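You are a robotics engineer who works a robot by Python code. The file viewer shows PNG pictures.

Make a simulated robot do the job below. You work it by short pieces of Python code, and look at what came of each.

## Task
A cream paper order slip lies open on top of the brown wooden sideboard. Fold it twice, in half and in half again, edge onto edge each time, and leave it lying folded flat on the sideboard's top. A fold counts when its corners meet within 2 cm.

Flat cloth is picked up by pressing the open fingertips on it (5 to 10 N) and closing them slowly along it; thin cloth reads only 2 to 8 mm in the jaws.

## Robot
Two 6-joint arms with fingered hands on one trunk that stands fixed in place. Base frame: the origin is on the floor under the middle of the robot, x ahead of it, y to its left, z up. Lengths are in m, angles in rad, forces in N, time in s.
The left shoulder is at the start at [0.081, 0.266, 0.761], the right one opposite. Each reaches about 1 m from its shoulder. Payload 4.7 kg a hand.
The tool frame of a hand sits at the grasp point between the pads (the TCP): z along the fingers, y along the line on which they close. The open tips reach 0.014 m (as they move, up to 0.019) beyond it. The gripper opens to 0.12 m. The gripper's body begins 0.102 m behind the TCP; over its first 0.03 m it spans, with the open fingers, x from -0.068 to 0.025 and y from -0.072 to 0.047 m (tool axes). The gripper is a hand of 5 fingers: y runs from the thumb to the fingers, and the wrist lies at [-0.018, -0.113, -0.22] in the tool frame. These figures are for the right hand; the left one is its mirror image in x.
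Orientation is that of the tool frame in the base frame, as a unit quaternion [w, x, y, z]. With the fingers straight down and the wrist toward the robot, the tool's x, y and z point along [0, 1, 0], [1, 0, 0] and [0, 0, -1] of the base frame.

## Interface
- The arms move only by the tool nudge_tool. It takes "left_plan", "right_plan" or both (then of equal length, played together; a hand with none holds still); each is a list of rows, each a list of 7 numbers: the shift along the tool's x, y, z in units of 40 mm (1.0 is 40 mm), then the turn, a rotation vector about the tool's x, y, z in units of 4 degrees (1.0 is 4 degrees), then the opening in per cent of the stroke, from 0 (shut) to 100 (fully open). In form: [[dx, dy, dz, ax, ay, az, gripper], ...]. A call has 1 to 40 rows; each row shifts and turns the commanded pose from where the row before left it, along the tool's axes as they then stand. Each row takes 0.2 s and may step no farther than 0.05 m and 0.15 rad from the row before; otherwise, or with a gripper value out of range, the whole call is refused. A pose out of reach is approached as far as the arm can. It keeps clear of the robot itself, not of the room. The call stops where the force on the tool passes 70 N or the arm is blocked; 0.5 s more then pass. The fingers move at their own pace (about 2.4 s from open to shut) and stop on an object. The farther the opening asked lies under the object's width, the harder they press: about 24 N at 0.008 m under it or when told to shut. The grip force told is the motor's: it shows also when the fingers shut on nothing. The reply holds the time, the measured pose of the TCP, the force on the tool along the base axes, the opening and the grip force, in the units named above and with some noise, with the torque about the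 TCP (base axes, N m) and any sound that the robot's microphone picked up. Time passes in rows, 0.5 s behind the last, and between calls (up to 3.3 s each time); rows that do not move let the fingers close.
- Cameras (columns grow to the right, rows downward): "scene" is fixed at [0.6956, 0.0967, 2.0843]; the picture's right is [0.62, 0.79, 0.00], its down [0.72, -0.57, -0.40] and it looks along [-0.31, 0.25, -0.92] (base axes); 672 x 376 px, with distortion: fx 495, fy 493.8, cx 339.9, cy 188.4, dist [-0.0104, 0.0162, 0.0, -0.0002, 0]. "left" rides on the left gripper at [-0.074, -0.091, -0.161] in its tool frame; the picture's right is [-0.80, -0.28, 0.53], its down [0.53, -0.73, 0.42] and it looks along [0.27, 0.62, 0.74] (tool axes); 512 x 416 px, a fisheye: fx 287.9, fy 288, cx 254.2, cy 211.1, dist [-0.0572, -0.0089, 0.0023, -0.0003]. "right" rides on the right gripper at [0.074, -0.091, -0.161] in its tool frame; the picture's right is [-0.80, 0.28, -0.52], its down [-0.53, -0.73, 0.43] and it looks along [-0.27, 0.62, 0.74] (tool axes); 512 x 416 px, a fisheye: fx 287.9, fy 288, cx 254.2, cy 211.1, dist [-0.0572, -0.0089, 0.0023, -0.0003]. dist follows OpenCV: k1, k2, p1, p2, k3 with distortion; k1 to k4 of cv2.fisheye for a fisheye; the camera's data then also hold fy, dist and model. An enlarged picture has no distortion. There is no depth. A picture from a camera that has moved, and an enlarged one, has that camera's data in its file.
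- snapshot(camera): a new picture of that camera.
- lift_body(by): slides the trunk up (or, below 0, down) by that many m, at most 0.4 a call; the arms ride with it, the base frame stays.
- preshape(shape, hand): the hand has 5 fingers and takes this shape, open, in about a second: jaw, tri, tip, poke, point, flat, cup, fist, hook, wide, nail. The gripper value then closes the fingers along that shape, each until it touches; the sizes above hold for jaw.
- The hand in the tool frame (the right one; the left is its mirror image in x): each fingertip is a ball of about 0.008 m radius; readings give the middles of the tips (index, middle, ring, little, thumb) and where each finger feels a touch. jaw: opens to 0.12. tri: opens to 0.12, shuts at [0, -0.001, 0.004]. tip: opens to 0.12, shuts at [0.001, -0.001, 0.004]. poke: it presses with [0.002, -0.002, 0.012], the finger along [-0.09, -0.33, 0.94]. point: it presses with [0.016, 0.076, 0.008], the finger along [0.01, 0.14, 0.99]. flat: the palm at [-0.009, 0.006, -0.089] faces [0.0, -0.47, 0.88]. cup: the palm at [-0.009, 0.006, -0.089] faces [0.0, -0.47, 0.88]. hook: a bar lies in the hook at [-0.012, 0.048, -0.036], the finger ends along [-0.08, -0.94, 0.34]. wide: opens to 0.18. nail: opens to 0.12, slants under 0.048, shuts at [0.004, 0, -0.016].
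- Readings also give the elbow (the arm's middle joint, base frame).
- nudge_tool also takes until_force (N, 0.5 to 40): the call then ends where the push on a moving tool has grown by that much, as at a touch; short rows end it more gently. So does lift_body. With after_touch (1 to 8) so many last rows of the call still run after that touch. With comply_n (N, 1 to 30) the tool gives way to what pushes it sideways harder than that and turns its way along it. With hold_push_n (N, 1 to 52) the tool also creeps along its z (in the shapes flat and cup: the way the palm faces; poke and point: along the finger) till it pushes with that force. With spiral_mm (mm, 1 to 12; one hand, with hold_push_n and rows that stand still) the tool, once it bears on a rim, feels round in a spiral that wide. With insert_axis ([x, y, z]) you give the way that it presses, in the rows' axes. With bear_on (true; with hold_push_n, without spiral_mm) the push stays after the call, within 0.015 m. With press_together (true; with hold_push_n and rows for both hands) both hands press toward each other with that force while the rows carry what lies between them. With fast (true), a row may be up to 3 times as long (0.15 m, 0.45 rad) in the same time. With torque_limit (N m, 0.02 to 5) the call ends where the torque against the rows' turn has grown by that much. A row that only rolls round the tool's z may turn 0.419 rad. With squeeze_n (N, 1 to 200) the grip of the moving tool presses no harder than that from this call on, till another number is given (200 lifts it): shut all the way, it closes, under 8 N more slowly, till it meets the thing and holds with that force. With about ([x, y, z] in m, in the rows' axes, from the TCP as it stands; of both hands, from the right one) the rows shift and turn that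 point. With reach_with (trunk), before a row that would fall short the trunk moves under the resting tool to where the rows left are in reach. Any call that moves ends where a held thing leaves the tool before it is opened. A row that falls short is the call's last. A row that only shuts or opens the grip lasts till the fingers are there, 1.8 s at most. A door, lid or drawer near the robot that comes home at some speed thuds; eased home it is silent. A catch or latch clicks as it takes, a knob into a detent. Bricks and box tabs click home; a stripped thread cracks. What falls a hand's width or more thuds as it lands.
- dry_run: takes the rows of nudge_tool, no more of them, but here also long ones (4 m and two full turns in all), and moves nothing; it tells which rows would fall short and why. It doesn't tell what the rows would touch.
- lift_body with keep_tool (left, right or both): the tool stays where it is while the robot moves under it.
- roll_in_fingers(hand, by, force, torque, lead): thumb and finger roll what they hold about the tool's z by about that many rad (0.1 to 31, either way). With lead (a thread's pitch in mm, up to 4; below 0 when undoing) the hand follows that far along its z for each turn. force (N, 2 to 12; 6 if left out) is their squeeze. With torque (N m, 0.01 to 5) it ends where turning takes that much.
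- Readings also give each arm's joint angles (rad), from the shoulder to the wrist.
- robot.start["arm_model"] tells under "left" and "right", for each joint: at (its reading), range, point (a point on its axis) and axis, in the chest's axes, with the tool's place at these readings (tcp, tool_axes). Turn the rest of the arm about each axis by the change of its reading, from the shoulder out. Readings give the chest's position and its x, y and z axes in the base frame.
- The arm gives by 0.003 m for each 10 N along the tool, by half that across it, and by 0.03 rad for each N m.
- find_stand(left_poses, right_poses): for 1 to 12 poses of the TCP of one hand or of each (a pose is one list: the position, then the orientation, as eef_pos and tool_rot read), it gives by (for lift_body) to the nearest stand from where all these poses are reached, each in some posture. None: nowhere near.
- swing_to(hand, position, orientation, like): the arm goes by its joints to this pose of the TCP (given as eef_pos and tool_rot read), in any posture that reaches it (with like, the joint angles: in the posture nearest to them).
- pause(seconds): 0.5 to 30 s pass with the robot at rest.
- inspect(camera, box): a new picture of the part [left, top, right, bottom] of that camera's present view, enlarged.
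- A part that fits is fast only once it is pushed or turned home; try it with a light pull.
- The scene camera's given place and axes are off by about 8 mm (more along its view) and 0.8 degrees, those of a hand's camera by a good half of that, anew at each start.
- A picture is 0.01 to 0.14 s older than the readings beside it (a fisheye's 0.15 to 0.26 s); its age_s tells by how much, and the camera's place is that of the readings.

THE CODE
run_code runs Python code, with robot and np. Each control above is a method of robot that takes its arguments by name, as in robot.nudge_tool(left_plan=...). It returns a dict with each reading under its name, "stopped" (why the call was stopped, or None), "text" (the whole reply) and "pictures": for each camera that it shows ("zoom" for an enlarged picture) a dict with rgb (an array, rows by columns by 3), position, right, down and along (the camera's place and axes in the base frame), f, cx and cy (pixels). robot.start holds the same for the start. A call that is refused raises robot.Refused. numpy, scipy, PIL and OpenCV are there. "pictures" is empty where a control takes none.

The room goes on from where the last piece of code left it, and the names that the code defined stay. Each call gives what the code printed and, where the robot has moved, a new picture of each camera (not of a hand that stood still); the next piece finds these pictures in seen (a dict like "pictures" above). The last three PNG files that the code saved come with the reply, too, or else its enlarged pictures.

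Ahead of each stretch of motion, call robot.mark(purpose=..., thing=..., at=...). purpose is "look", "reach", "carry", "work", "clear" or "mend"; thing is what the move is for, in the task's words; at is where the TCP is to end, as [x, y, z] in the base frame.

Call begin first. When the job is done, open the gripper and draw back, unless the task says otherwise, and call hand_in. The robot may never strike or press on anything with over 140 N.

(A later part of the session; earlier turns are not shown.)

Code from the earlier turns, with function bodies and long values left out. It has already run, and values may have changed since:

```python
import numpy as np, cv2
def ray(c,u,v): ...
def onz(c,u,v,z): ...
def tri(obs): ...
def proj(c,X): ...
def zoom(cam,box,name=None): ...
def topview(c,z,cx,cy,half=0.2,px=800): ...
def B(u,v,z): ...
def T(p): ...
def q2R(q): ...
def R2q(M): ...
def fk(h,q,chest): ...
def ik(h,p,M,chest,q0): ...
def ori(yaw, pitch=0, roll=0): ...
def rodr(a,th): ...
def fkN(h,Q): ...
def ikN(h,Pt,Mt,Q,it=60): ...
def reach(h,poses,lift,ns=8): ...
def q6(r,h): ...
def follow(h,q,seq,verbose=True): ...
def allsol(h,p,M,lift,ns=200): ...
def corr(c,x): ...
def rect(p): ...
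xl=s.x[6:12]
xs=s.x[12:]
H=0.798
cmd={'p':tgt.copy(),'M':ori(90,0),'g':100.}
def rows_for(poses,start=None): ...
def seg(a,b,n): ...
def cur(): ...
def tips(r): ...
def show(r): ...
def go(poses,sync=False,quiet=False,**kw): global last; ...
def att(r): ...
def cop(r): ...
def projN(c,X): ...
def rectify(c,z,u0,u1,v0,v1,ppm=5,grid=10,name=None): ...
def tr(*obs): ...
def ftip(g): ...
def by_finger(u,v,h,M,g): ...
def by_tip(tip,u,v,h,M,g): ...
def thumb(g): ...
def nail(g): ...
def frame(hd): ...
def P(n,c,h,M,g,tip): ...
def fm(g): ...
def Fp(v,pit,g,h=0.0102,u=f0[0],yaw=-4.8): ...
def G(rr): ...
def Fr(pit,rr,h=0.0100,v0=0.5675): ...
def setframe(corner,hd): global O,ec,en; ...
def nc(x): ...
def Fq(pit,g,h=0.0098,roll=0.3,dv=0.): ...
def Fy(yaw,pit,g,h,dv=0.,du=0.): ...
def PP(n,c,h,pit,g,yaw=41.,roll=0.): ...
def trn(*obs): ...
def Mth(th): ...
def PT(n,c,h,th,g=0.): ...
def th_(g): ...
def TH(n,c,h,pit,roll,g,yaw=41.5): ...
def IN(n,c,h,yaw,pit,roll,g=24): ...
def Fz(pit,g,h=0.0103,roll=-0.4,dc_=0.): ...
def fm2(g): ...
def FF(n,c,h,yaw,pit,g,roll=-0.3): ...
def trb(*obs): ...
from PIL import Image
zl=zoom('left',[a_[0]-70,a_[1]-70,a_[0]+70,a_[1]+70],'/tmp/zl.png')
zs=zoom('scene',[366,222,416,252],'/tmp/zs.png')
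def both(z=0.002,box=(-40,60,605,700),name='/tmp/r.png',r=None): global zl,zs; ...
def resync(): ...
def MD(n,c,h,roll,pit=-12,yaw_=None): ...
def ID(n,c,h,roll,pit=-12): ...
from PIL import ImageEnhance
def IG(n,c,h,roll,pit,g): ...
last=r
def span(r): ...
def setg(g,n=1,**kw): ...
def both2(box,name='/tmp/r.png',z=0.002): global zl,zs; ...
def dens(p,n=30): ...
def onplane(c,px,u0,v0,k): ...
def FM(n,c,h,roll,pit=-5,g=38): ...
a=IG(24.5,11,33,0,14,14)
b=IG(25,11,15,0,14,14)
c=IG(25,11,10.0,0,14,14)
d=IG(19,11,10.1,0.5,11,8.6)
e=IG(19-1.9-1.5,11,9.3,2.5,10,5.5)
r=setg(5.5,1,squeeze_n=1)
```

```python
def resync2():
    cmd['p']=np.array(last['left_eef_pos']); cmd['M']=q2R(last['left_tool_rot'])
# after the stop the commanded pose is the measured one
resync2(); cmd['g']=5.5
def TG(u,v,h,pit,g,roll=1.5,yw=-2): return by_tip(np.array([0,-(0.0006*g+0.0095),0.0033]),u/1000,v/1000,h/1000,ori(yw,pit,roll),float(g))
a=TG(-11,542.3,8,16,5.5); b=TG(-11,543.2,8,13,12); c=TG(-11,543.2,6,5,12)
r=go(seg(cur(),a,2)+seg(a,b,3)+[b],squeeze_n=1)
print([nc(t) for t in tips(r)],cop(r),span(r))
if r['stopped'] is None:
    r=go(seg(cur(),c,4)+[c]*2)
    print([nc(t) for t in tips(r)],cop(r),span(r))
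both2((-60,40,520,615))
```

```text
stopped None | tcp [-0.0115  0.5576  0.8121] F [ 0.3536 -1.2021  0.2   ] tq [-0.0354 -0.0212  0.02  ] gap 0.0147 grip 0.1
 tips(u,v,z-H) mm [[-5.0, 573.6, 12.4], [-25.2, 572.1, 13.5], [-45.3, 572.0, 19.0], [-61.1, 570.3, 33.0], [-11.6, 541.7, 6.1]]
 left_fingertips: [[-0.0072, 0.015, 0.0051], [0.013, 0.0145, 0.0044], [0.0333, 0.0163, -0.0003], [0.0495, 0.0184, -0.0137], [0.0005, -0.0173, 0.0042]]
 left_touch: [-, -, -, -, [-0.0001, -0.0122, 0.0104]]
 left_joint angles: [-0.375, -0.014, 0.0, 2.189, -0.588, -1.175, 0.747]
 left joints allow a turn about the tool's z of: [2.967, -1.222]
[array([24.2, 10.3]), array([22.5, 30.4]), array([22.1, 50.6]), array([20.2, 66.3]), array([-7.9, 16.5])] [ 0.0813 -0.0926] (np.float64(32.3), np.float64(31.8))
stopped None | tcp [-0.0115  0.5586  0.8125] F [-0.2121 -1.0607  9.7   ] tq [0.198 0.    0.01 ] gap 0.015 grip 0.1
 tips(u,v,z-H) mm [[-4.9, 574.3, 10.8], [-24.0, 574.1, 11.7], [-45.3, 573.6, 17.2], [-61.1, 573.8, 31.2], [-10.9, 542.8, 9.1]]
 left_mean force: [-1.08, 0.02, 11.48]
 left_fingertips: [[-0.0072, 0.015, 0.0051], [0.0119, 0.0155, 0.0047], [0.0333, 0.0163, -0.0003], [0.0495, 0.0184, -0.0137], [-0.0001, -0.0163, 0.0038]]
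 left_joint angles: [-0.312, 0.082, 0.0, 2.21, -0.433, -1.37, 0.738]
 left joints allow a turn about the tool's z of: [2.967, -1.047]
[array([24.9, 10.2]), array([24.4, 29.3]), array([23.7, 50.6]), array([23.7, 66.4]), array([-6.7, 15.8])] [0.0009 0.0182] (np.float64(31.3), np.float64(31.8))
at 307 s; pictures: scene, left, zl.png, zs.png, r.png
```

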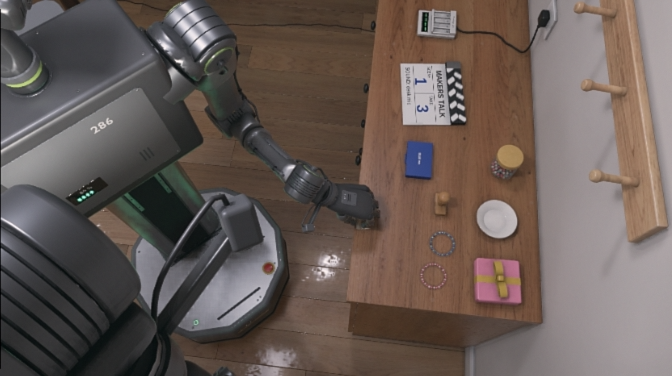

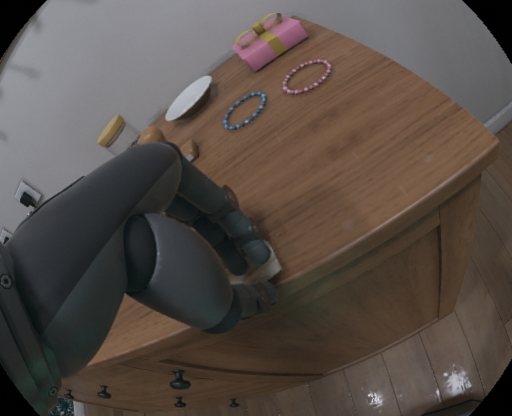

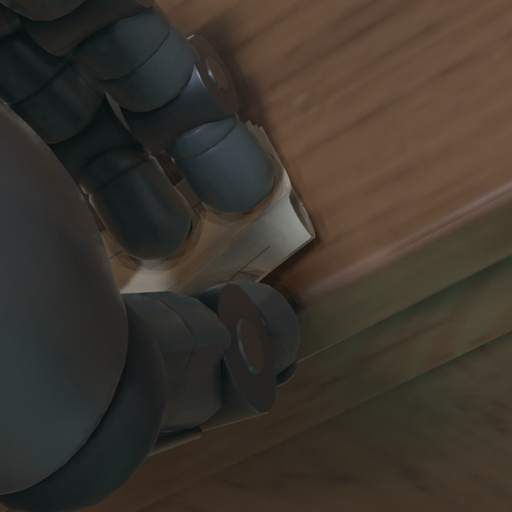

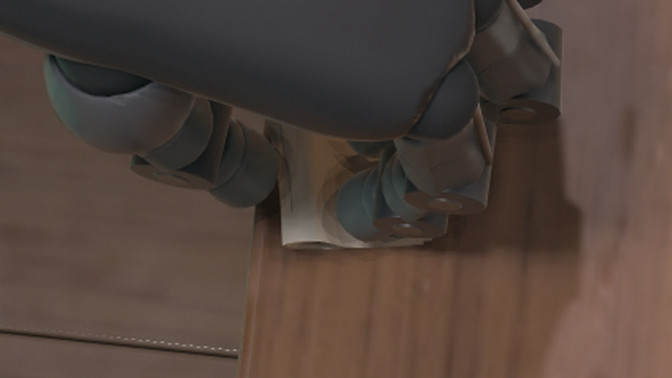

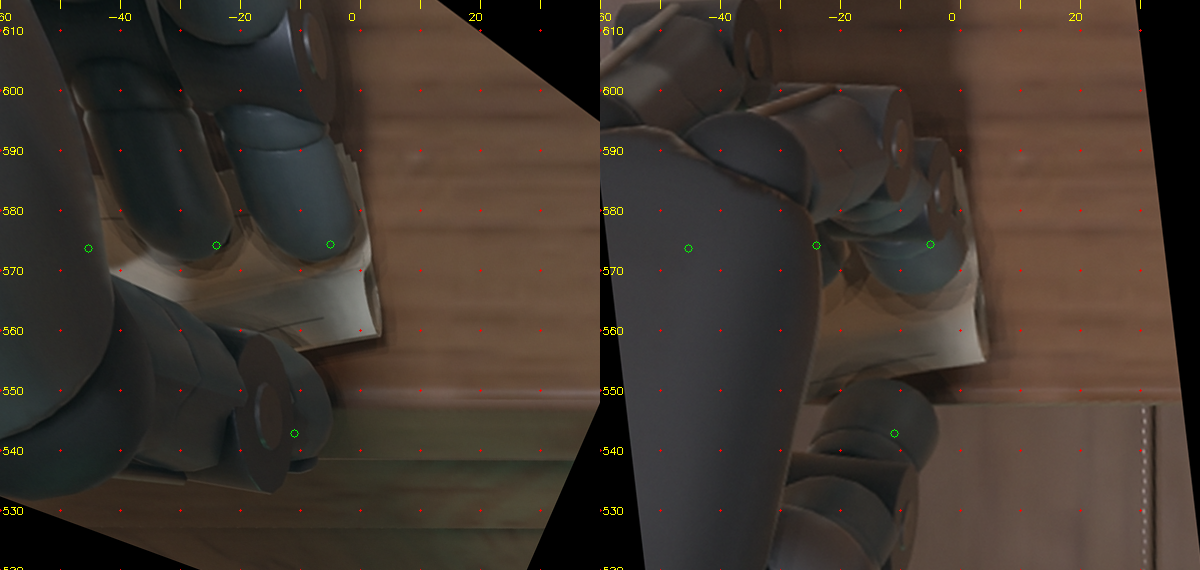

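```python
za=zoom('left',[245,238,295,288],None); zb=zoom('scene',[354,219,374,232],None)
Image.fromarray(np.array(ImageEnhance.Brightness(Image.fromarray(za['rgb']).resize((900,900),Image.BICUBIC)).enhance(1.6))).save('/tmp/a.png')
Image.fromarray(np.array(ImageEnhance.Brightness(Image.fromarray(zb['rgb'])).enhance(1.6))).save('/tmp/b.png')
```

```text
at 307 s; pictures: a.png, b.png
```

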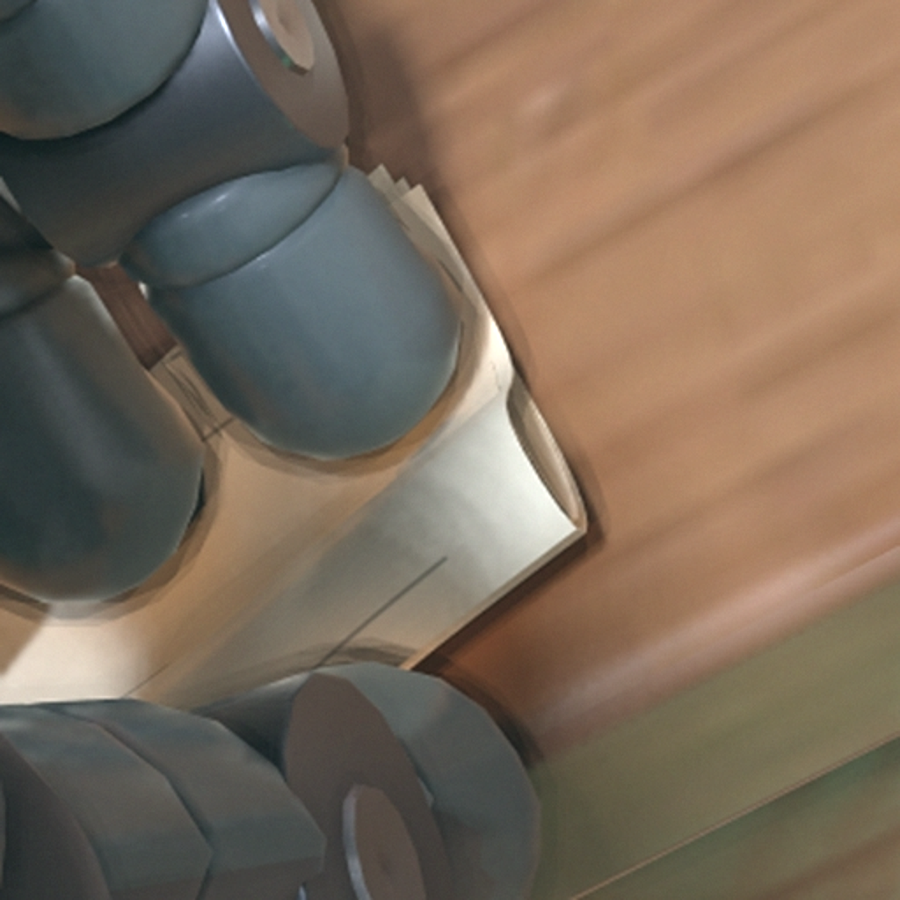

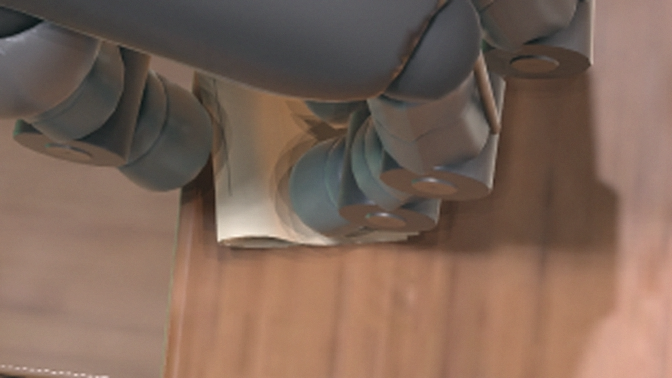

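```python
a=TG(-11,543.2,12,5,12); b=TG(-11,543.2,24,5,12); c=TG(-16,541,42,3,14)
r=go(seg(cur(),a,3)+seg(a,b,4)+seg(b,c,3),squeeze_n=200)
print([nc(t) for t in tips(r)],span(r))
both2((-60,40,520,615))
```

```text
stopped None | tcp [-0.0169  0.5584  0.8426] F [-0.1414  0.     -0.2   ] tq [ 0.0071 -0.0212  0.01  ] gap 0.017 grip 0.0
 tips(u,v,z-H) mm [[-10.8, 575.6, 41.9], [-31.0, 575.0, 41.0], [-50.4, 575.2, 47.1], [-67.3, 576.6, 61.7], [-16.4, 541.3, 39.2]]
 left_fingertips: [[-0.0068, 0.0168, 0.0035], [0.0134, 0.0168, 0.0049], [0.033, 0.018, -0.0006], [0.0502, 0.0208, -0.0146], [-0.0001, -0.0174, 0.0044]]
 left_joint angles: [-0.284, 0.141, 0.0, 2.3, -0.358, -1.527, 0.728]
 left joints allow a turn about the tool's z of: [2.793, -0.873]
[array([26.1, 16.1]), array([25.2, 36.3]), array([25.2, 55.8]), array([26.4, 72.6]), array([-8.3, 21.3])] (np.float64(34.2), np.float64(34.2))
at 310 s; pictures: scene, left, zl.png, zs.png, r.png
```

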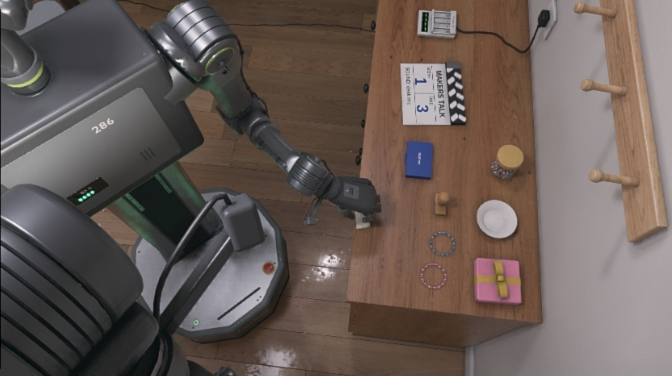

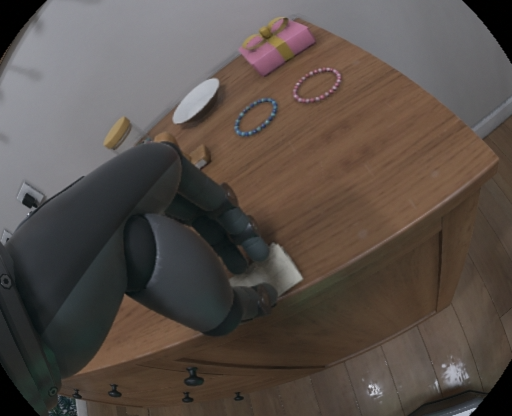

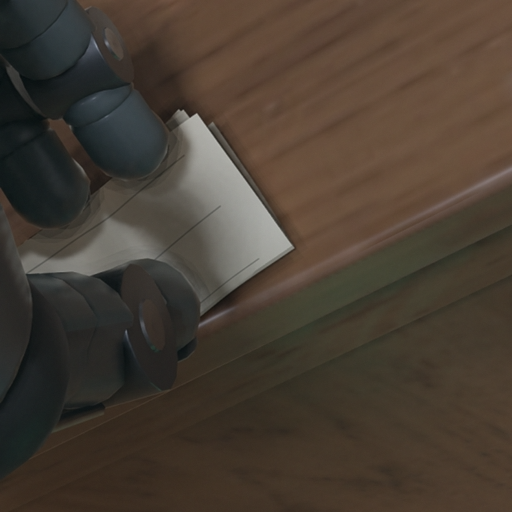

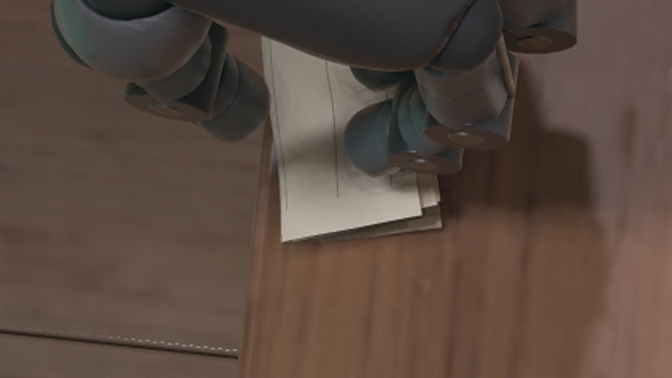

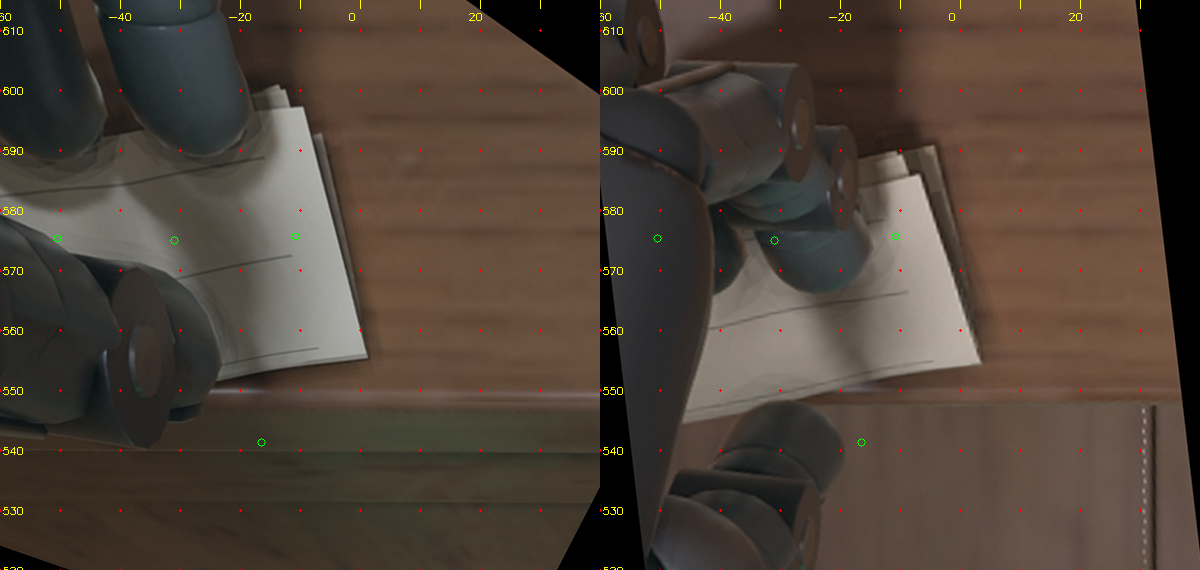

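```python
cl=corr(zl,xl); cs=corr(zs,xs)
O=np.array([0.003,0.5545]); en,ec=frame(-11.5)
for nm,pa,pb in [('crease',(295,248),(281,242)),('L1',(213,121),(442,227)),('L3',(179,110),(439,202)),('L4',(196,113),(423,214)),('l1',(259,258),(287,208)),('l2',(220,206),(338,198)),('l3',(185,156),(393,185))]:
    x,e_=trb((cl,*pa),(cs,*pb)); print(nm,x,e_,nc(x/1000))
z3=zoom('scene',[354,219,374,232],'/tmp/a.png')
z2=zoom('left',[262,236,310,288],'/tmp/b.png')
```

```text
crease [  2.9 554.5   3.1] 1.0 [0.  0.1]
L1 [ -4.4 591.    4.6] 0.9 [37.2 -0. ]
L3 [ -6.2 589.4  17.5] 1.1 [36.   2.1]
L4 [ -2.6 586.   18. ] 0.9 [32.  -0.8]
l1 [ -4.5 555.    5.9] 0.9 [2.  7.2]
l2 [ -6.2 566.4  12.4] 1.1 [13.5  6.6]
l3 [ -8.8 578.6  17. ] 0.7 [26.   6.8]
at 310 s; pictures: a.png, b.png
```

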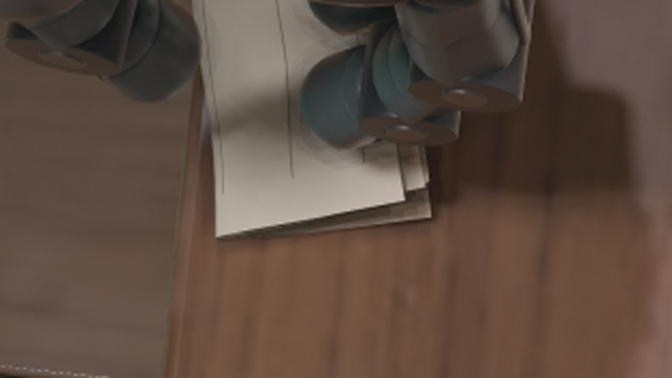

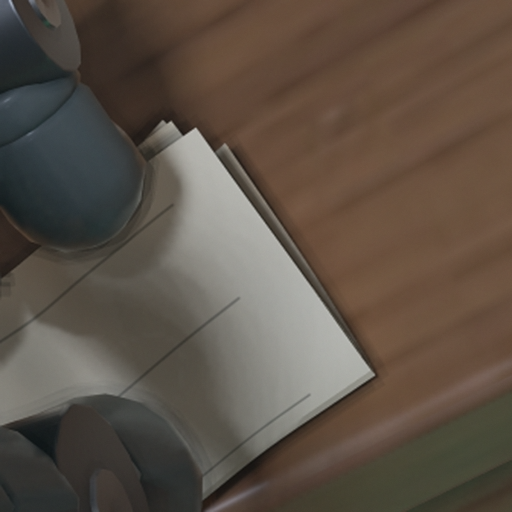

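```python
resync(); yaw=-11.5
a=IG(21,15,28,-1,-8,14); b=IG(23.5,15,15,-1,-8,14); c=IG(23.5,15,11.4,-1,-8,14)
poses=seg(cur(),a,4)+seg(a,b,3)+seg(b,c,2)
O=np.array([0.012,0.616]); en,ec=frame(-6); yaw=-6
d=IG(23.5,15,11.4,-1,-8,14); e=IG(23,15,17,-1,-8,14); f=IG(21,15,32,-1,-8,14); g_=IG(8,22,62,0,-8,30)
p1=poses+seg(c,d,7); p2=seg(d,e,2)+seg(e,f,3)+seg(f,g_,3)
print(robot.dry_run(left_plan=rows_for(p1+p2))['text'])
robot.mark(purpose='carry',thing='order slip (fully onto the top)',at=[float(x) for x in d[0]])
r=go(p1)
robot.mark(purpose='clear',thing='order slip',at=[float(x) for x in g_[0]])
if r['stopped'] is None: r=go(p2)
both2((-65,35,580,675))
```

```text
every row is in reach
left fingertips at the last pose, as now bent (base frame): [[0.426, 0.44, 0.864], [0.41, 0.452, 0.863], [0.396, 0.466, 0.868], [0.385, 0.48, 0.881], [0.398, 0.417, 0.868]]
stopped None | tcp [-0.0113  0.622   0.8184] F [ 0.8485  0.     -0.1   ] tq [0.0283 0.     0.01  ] gap 0.0171 grip 0.0
 tips(u,v,z-H) mm [[-6.2, 638.8, 14.7], [-26.3, 636.4, 13.0], [-46.0, 636.2, 18.0], [-63.9, 638.9, 31.1], [-8.5, 603.6, 20.1]]
 left_fingertips: [[-0.0068, 0.0168, 0.0035], [0.0134, 0.0168, 0.0049], [0.033, 0.018, -0.0006], [0.0502, 0.0208, -0.0146], [-0.0008, -0.0183, 0.0029]]
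 left_joint angles: [-0.124, 0.41, 0.0, 2.091, 0.0, -1.646, 0.981]
 left joints allow a turn about the tool's z of: [2.967, -0.524]
stopped None | tcp [-0.0153  0.595   0.8686] F [-0.0707 -0.495   0.6   ] tq [-0.0071  0.0071  0.01  ] gap 0.0361 grip 0.1
 tips(u,v,z-H) mm [[-10.8, 620.8, 62.9], [-31.2, 620.3, 63.4], [-51.1, 618.2, 67.1], [-67.8, 621.6, 80.9], [-12.6, 568.4, 71.0]]
 left_fingertips: [[-0.0071, 0.0261, 0.0042], [0.0133, 0.0275, 0.0035], [0.0333, 0.027, -0.0001], [0.0496, 0.0301, -0.0144], [0.0, -0.0265, 0.0032]]
 left_joint angles: [-0.12, 0.424, 0.0, 2.264, 0.005, -1.829, 0.974]
 left joints allow a turn about the tool's z of: [2.967, -0.175]
at 316 s; pictures: scene, left, zl.png, zs.png, r.png
```

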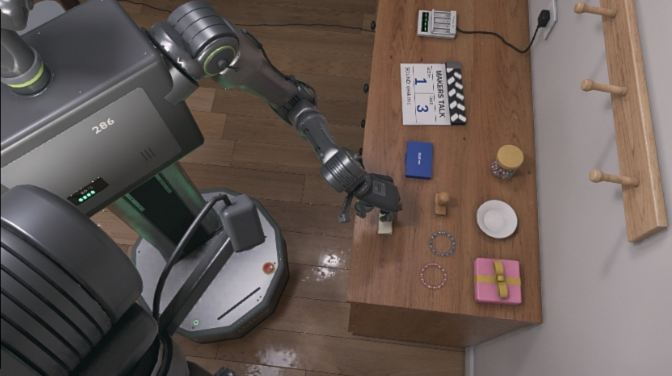

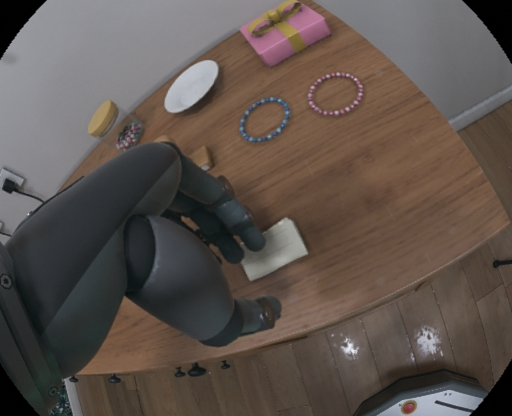

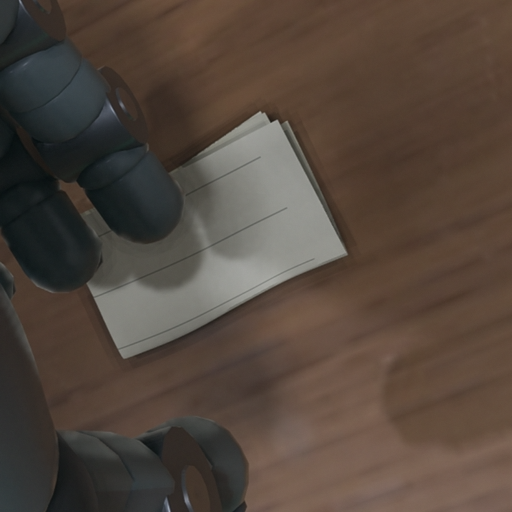

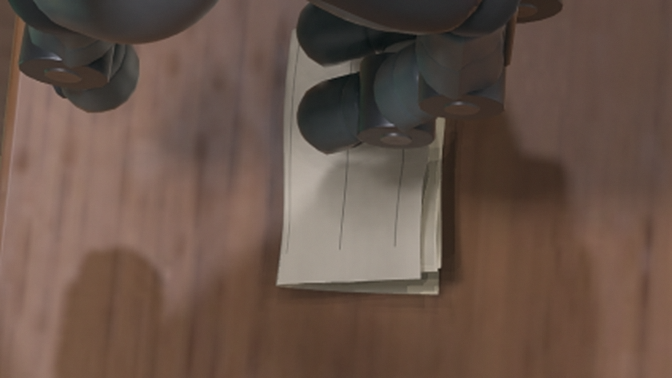

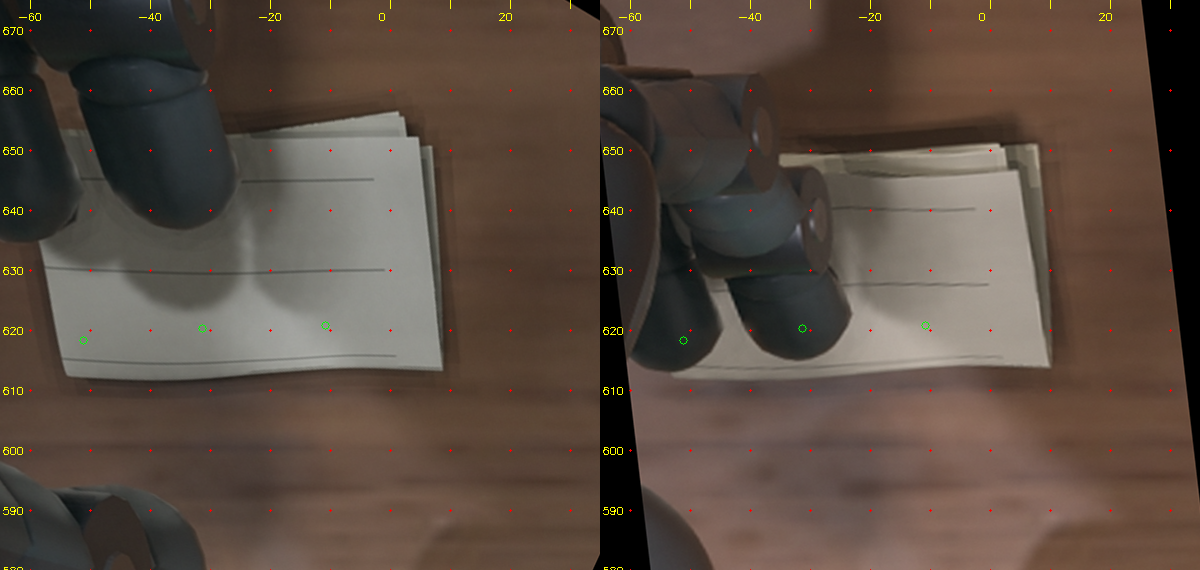

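```python
cl=corr(zl,xl); cs=corr(zs,xs)
O=np.array([0.0095,0.6138]); en,ec=frame(-1.5)
for nm,pa,pb in [('crease',(347,254),(277,285)),('L1',(287,121),(439,295)),('L2',(265,113),(438,272)),('L3',(261,111),(441,268)),('L4',(277,120),(420,279))]:
    x,e_=trb((cl,*pa),(cs,*pb)); print(nm,x,e_,nc(x/1000))
a=(B(-0.07,0.50,H+0.135),ori(0,-5,0),100.0)
poses=seg(cur(),a,9)
print(robot.dry_run(left_plan=rows_for(poses))['text'])
robot.mark(purpose='clear',thing='order slip',at=[float(x) for x in a[0]])
r=go(poses+[a])
both2((-70,30,585,680))
```

```text
crease [  8.2 614.5  -1.9] 0.5 [0.7 1.3]
L1 [  6.7 651.7  -0.8] 0.5 [38.   1.8]
L2 [  5.5 650.1  12.1] 0.4 [36.4  3. ]
L3 [  4.9 650.6  13.1] 0.3 [36.9  3.6]
L4 [  8.2 646.   14.1] 0.5 [32.2  0.5]
left hand would fall short: row 6, 7, 8, 9 (row 6: joint 3 at its end (1 is at the shoulder); short by 0.004 m and 0.0 rad; the last pose is in reach with the trunk moved by 0.1 m; with reach_with the robot looks for a place from which the rows are in reach)
left fingertips at the last pose, as now bent (base frame): [[0.326, 0.415, 0.928], [0.313, 0.43, 0.928], [0.299, 0.444, 0.932], [0.289, 0.459, 0.946], [0.284, 0.383, 0.934]]
stopped None | tcp [-0.0506  0.5332  0.9109] F [-0.0707  0.0707 -0.3   ] tq [-0.0071 -0.0212  0.    ] gap 0.0905 grip 0.1
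 tips(u,v,z-H) mm [[-45.9, 586.2, 102.7], [-66.3, 586.2, 104.6], [-85.6, 585.6, 106.8], [-102.0, 587.8, 123.9], [-48.0, 477.6, 115.3]]
 left_fingertips: [[-0.0066, 0.0536, 0.0047], [0.0138, 0.0541, 0.0029], [0.0331, 0.054, 0.0009], [0.0495, 0.055, -0.0163], [-0.0007, -0.0556, 0.0033]]
 left_joint angles: [-0.239, 0.417, 0.0, 2.517, -0.019, -1.922, 0.913]
 left hand out of reach, approached as far as the arm can: row 6 (row 6: joint 3 at its end (1 is at the shoulder); short by 0.004 m and 0.0 rad)
 left joints allow a turn about the tool's z of: [2.967, 0.0]
at 318 s; pictures: scene, left, zl.png, zs.png, r.png
```

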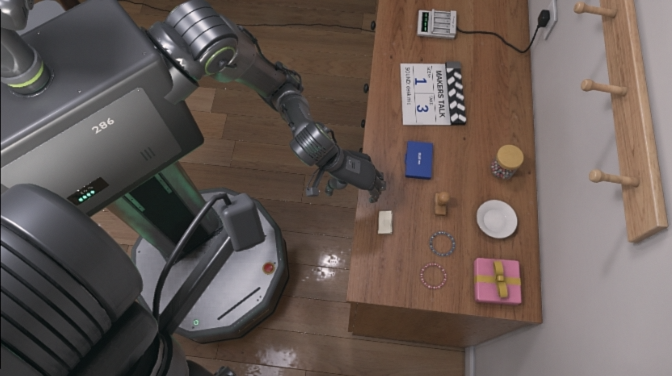

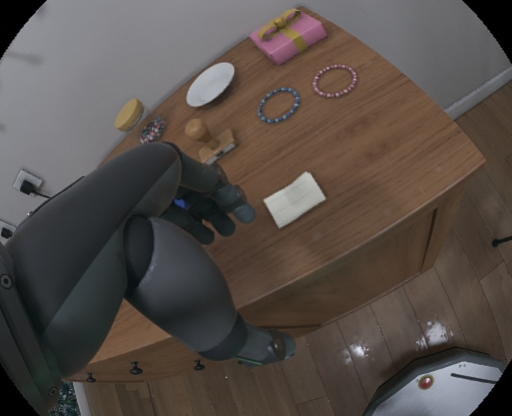

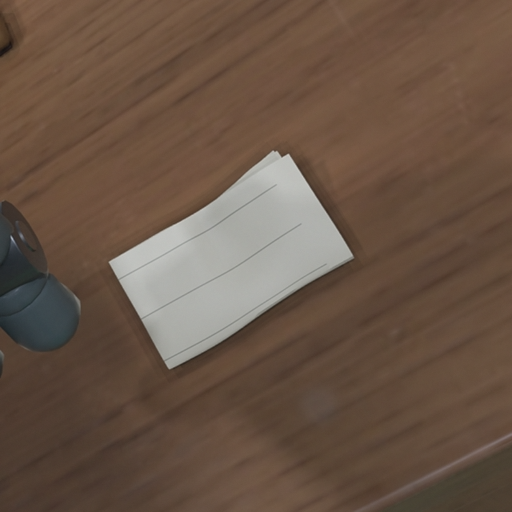

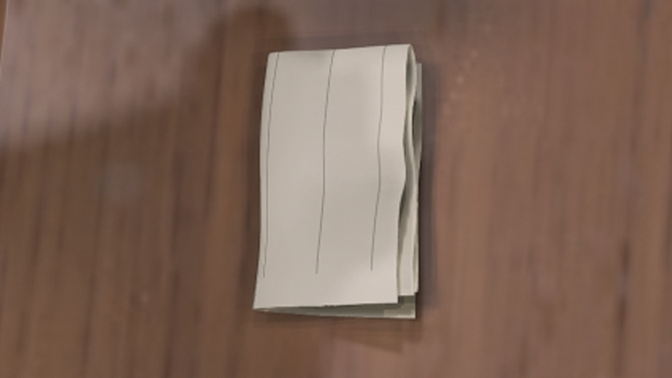

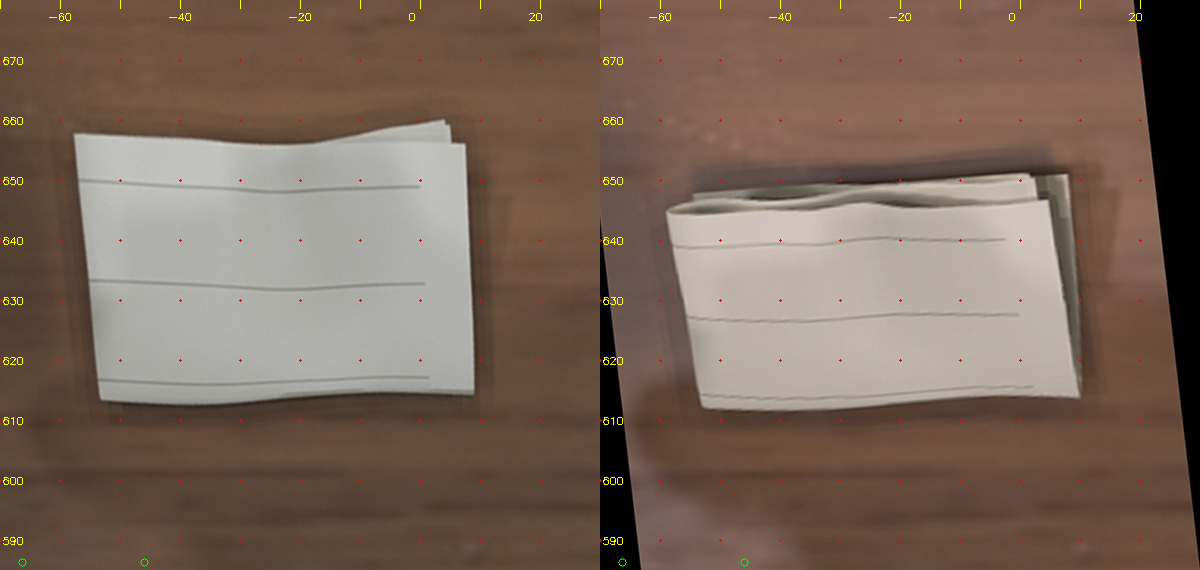

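```python
cl=corr(zl,xl); cs=corr(zs,xs)
P_={}
for nm,pa,pb in [('creaseR',(354,258),(253,308)),('creaseL',(169,369),(269,53)),('L4',(289,154),(398,302)),('L3',(275,151),(417,292)),('topL',(108,262),(411,44))]:
    x,e_=trb((cl,*pa),(cs,*pb)); P_[nm]=x; print(nm,x,e_)
hz=(P_['creaseR'][2]+P_['creaseL'][2])/2
for nm,pb in [('L1',(415,318)),('botL',(421,63))]:
    x=(T(onz(cs,*pb,H+(hz)/1000))-[0,0,H])*1000; P_[nm]=x; print(nm,x.round(1))
print('right gap',np.linalg.norm(P_['L4']-P_['L1']),np.linalg.norm(P_['L3']-P_['L1']),'left gap',np.linalg.norm(P_['topL']-P_['botL']))
s0=robot.start['pictures']['scene']['rgb']; s1=robot.snapshot(camera='scene')['pictures']['scene']['rgb']
Image.fromarray(np.hstack([s0[0:340,330:560],s1[0:340,330:560]])).resize((1150,850),Image.LANCZOS).save('/tmp/c.png')
z3=zoom('scene',[369,207,405,238],'/tmp/a.png')
```

```text
creaseR [  9.2 614.2   1.4] 0.4
creaseL [-52.4 612.2   4.1] 0.2
L4 [  8.8 646.2  15.6] 0.3
L3 [  5.6 650.3  14.7] 0.2
topL [-51.6 643.9  21.8] 0.1
L1 [  8.2 651.1   2.8]
botL [-54.3 647.8   2.8]
right gap 13.779165239751539 12.24760157333908 left gap 19.62612816369139
at 318 s; pictures: c.png, a.png
```

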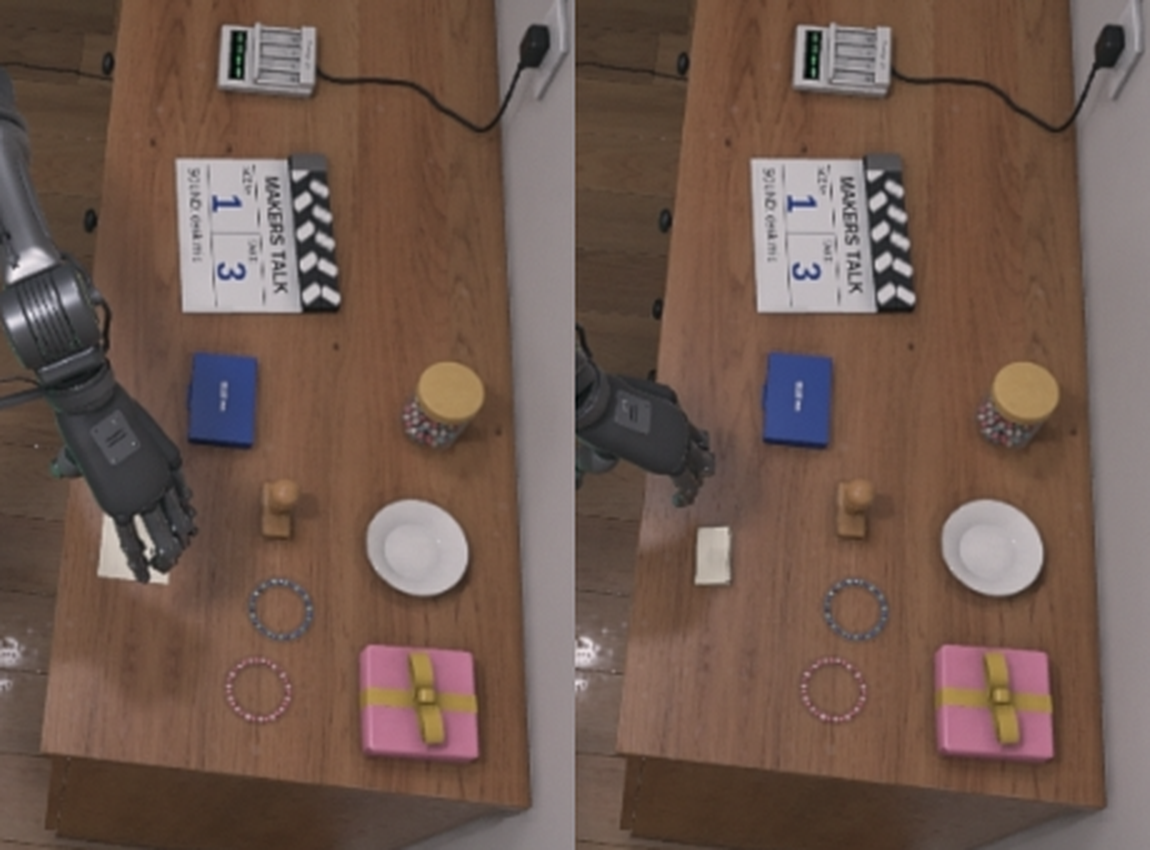

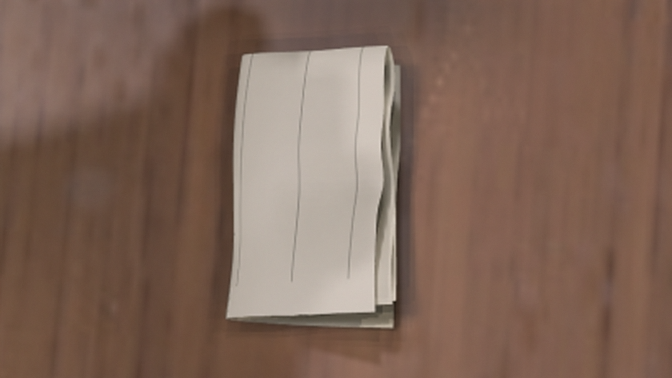

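```python
resync2(); cmd['g']=100.0
O=np.array([0.0093,0.6138]); en,ec=frame(-1.8); yaw=-1.8
a0=IG(15,36,52,0,-6,30); a=IG(19,36,29,0,-6,12); b=IG(21.3,36,15,0,-6,12); c=IG(21.3,36,11.5,0,-6,12)
poses=seg(cur(),a0,7)+seg(a0,a,4)+seg(a,b,4)+seg(b,c,2)+[c]
print(robot.dry_run(left_plan=rows_for(poses))['text'])
robot.mark(purpose='work',thing='order slip (smooth the closed end flat)',at=[float(x) for x in c[0]])
r=go(poses)
print([nc(t) for t in tips(r)],span(r))
both2((-70,30,585,680))
```

```text
every row is in reach
left fingertips at the last pose, as now bent (base frame): [[0.456, 0.496, 0.805], [0.441, 0.51, 0.806], [0.428, 0.524, 0.809], [0.416, 0.537, 0.825], [0.376, 0.421, 0.818]]
stopped None | tcp [-0.0342  0.6189  0.8163] F [-0.5657 -0.4243  2.4   ] tq [-0.0141 -0.0283 -0.02  ] gap 0.0142 grip 0.1
 tips(u,v,z-H) mm [[-28.0, 634.5, 12.0], [-48.0, 634.2, 11.8], [-67.2, 632.9, 15.8], [-86.0, 636.0, 31.9], [-34.2, 601.3, 16.3]]
 left_fingertips: [[-0.0067, 0.0159, 0.0047], [0.0133, 0.0164, 0.0049], [0.0325, 0.0154, 0.0009], [0.0512, 0.0175, -0.0155], [0.0007, -0.0173, 0.0038]]
 left_joint angles: [-0.187, 0.445, 0.0, 2.119, 0.012, -1.567, 0.932]
 left joints allow a turn about the tool's z of: [2.793, -0.698]
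[array([21.9, 36.7]), array([22.2, 56.7]), array([21.5, 75.9]), array([25.2, 94.6]), array([-11.1,  43.9])] (np.float64(33.2), np.float64(33.7))
at 322 s; pictures: scene, left, zl.png, zs.png, r.png
```

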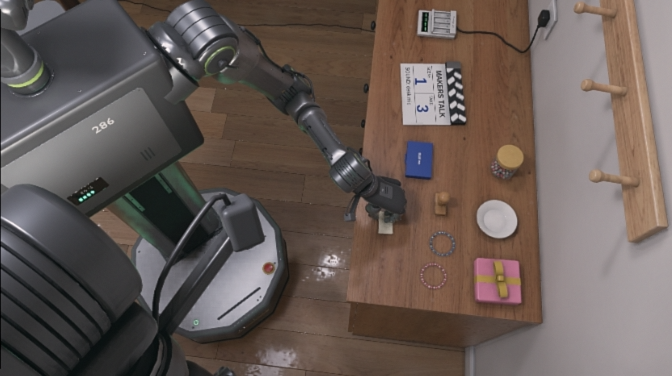

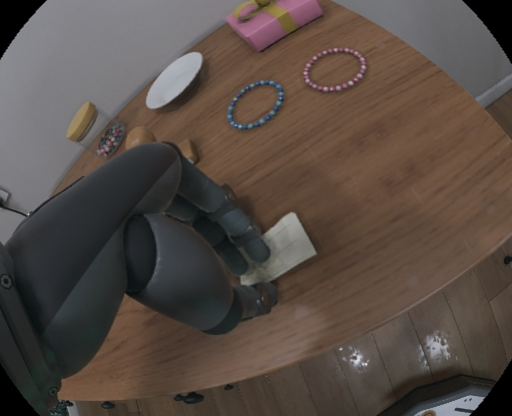

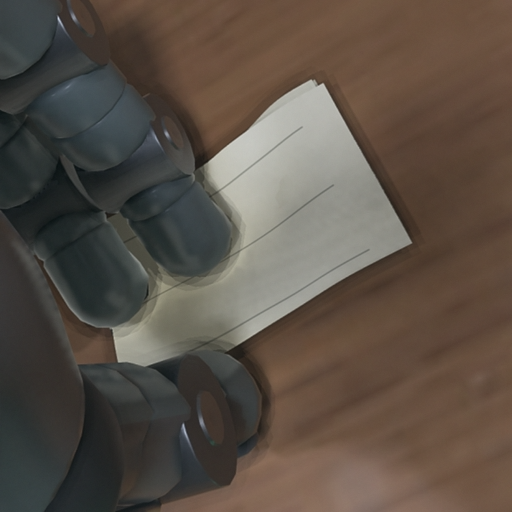

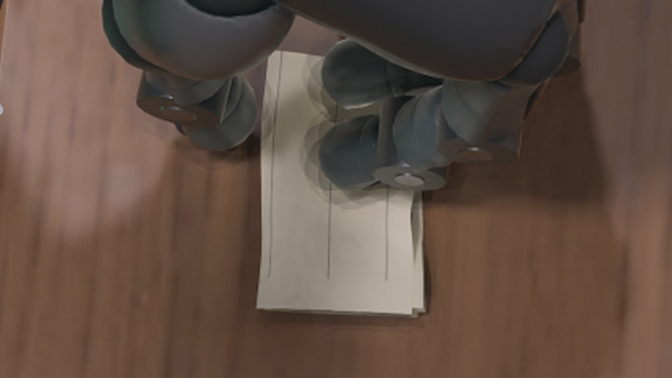

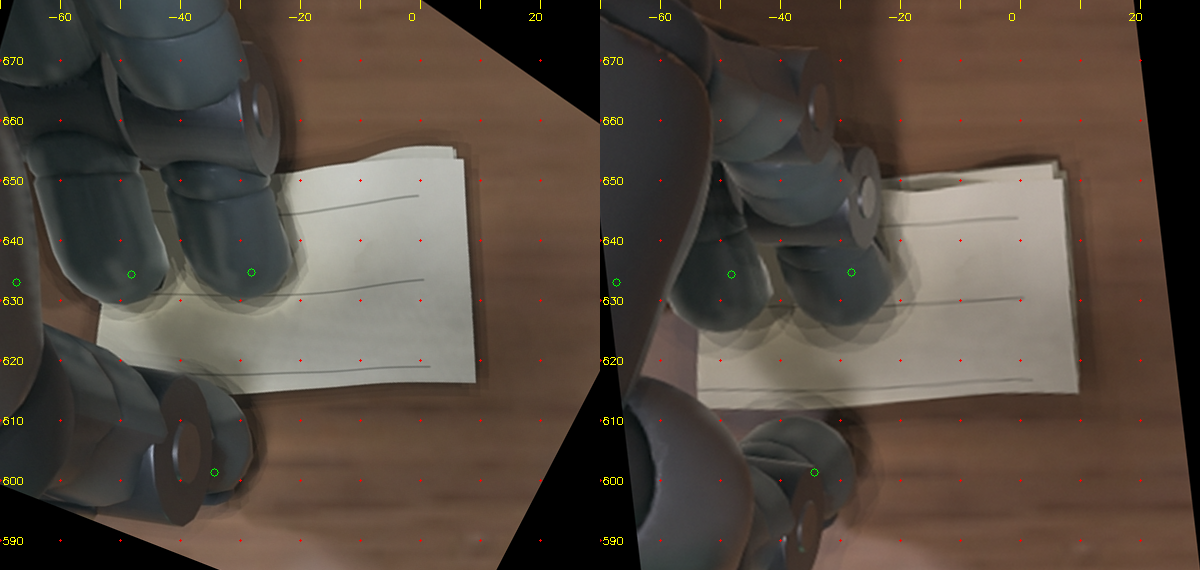

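```python
d=IG(20.3,36,7.2,0,-12,12)
r=go(seg(cur(),d,4)+[d]*2)
print([nc(t) for t in tips(r)],cop(r),span(r))
both2((-70,30,585,680))
```

```text
stopped None | tcp [-0.0327  0.6206  0.8171] F [-0.3536  0.6364 11.8   ] tq [ 0.1485 -0.0636  0.04  ] gap 0.0139 grip 0.1
 tips(u,v,z-H) mm [[-25.9, 633.9, 12.1], [-45.7, 633.8, 12.6], [-65.7, 634.2, 14.8], [-84.7, 638.8, 30.2], [-32.7, 602.8, 18.8]]
 left_mean force: [0.69, 1.89, 10.46]
 left_fingertips: [[-0.0072, 0.0142, 0.0044], [0.0126, 0.0147, 0.0035], [0.0325, 0.0154, 0.0009], [0.0512, 0.0175, -0.0155], [0.0007, -0.0173, 0.0038]]
 left_joint angles: [-0.15, 0.51, 0.0, 2.082, 0.157, -1.618, 0.967]
 left joints allow a turn about the tool's z of: [2.793, -0.524]
[array([21.2, 34.5]), array([21.7, 54.3]), array([22.8, 74.3]), array([28. , 93.2]), array([-9.6, 42.3])] [0.0072 0.0118] (np.float64(31.5), np.float64(32.0))
at 323 s; pictures: scene, left, zl.png, zs.png, r.png
```

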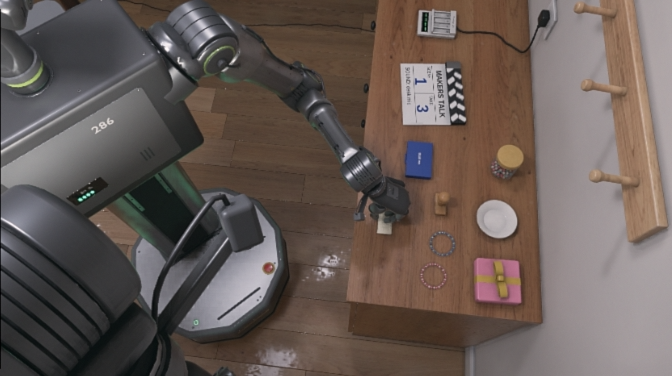

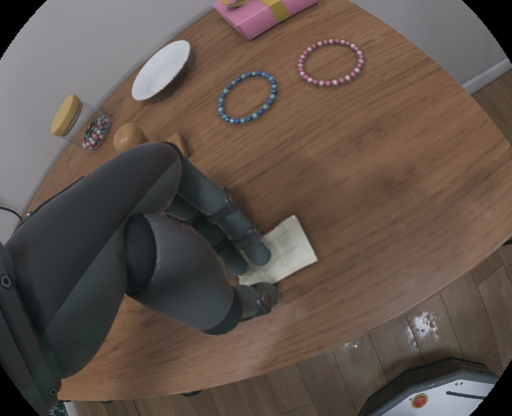

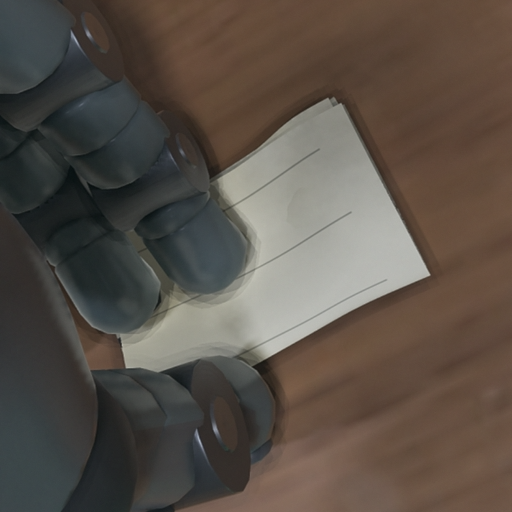

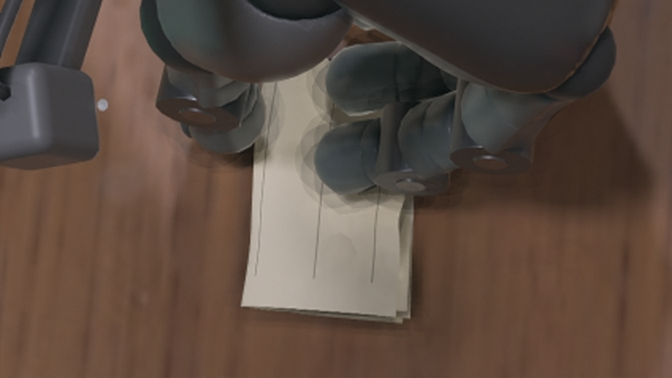

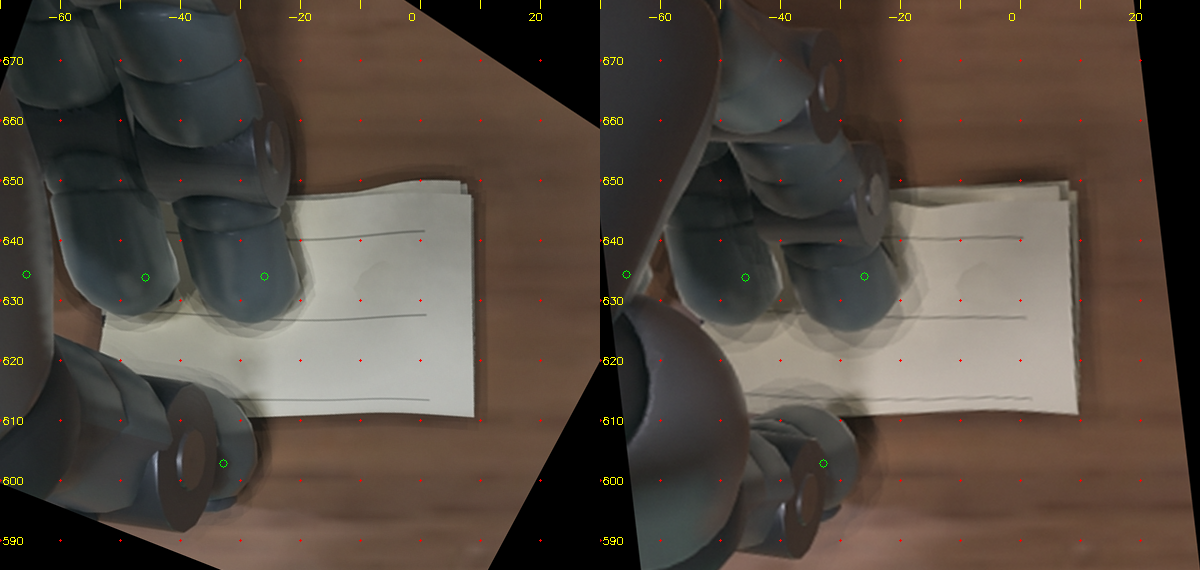

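```python
a=IG(20.3,36,10.4,0,-12,12)
b=IG(20.3-59.5,36,10.4,0,-10,12)
yaw=-1.8
c=IG(20.3-59.5-2.4,36,10.0,0,5,12); d=IG(20.3-59.5-2.4,36,7.3,0,5,12)
poses=seg(cur(),a,2)+seg(a,b,7)+seg(b,c,4)+[c]
print(robot.dry_run(left_plan=rows_for(poses+[d]))['text'])
robot.mark(purpose='work',thing='order slip (curl the closed end down at the front edge)',at=[float(x) for x in d[0]])
r=go(poses,squeeze_n=1)
print([nc(t) for t in tips(r)],cop(r),span(r))
both2((-70,30,520,615))
```

```text
every row is in reach
left fingertips at the last pose, as now bent (base frame): [[0.386, 0.421, 0.805], [0.372, 0.435, 0.806], [0.358, 0.449, 0.809], [0.345, 0.462, 0.825], [0.359, 0.403, 0.803]]
stopped None | tcp [-0.0313  0.5563  0.814 ] F [0.6364 0.495  5.2   ] tq [ 0.099   0.0283 -0.02  ] gap 0.0136 grip 0.1
 tips(u,v,z-H) mm [[-25.1, 572.4, 12.1], [-45.5, 571.1, 12.3], [-64.3, 570.6, 16.2], [-83.2, 570.6, 32.5], [-31.4, 539.4, 10.7]]
 left_fingertips: [[-0.0067, 0.0155, 0.0054], [0.0137, 0.0149, 0.0049], [0.0325, 0.0154, 0.0009], [0.0512, 0.0175, -0.0155], [0.0007, -0.0173, 0.0038]]
 left_joint angles: [-0.361, 0.141, 0.0, 2.239, -0.361, -1.354, 0.789]
 left joints allow a turn about the tool's z of: [2.967, -1.047]
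[array([-40.3,  35.7]), array([-40.9,  56.1]), array([-40.8,  74.9]), array([-40.2,  93.8]), array([-73.1,  43. ])] [-0.0072  0.0177] (np.float64(32.8), np.float64(32.2))
at 327 s; pictures: scene, left, zl.png, zs.png, r.png
```

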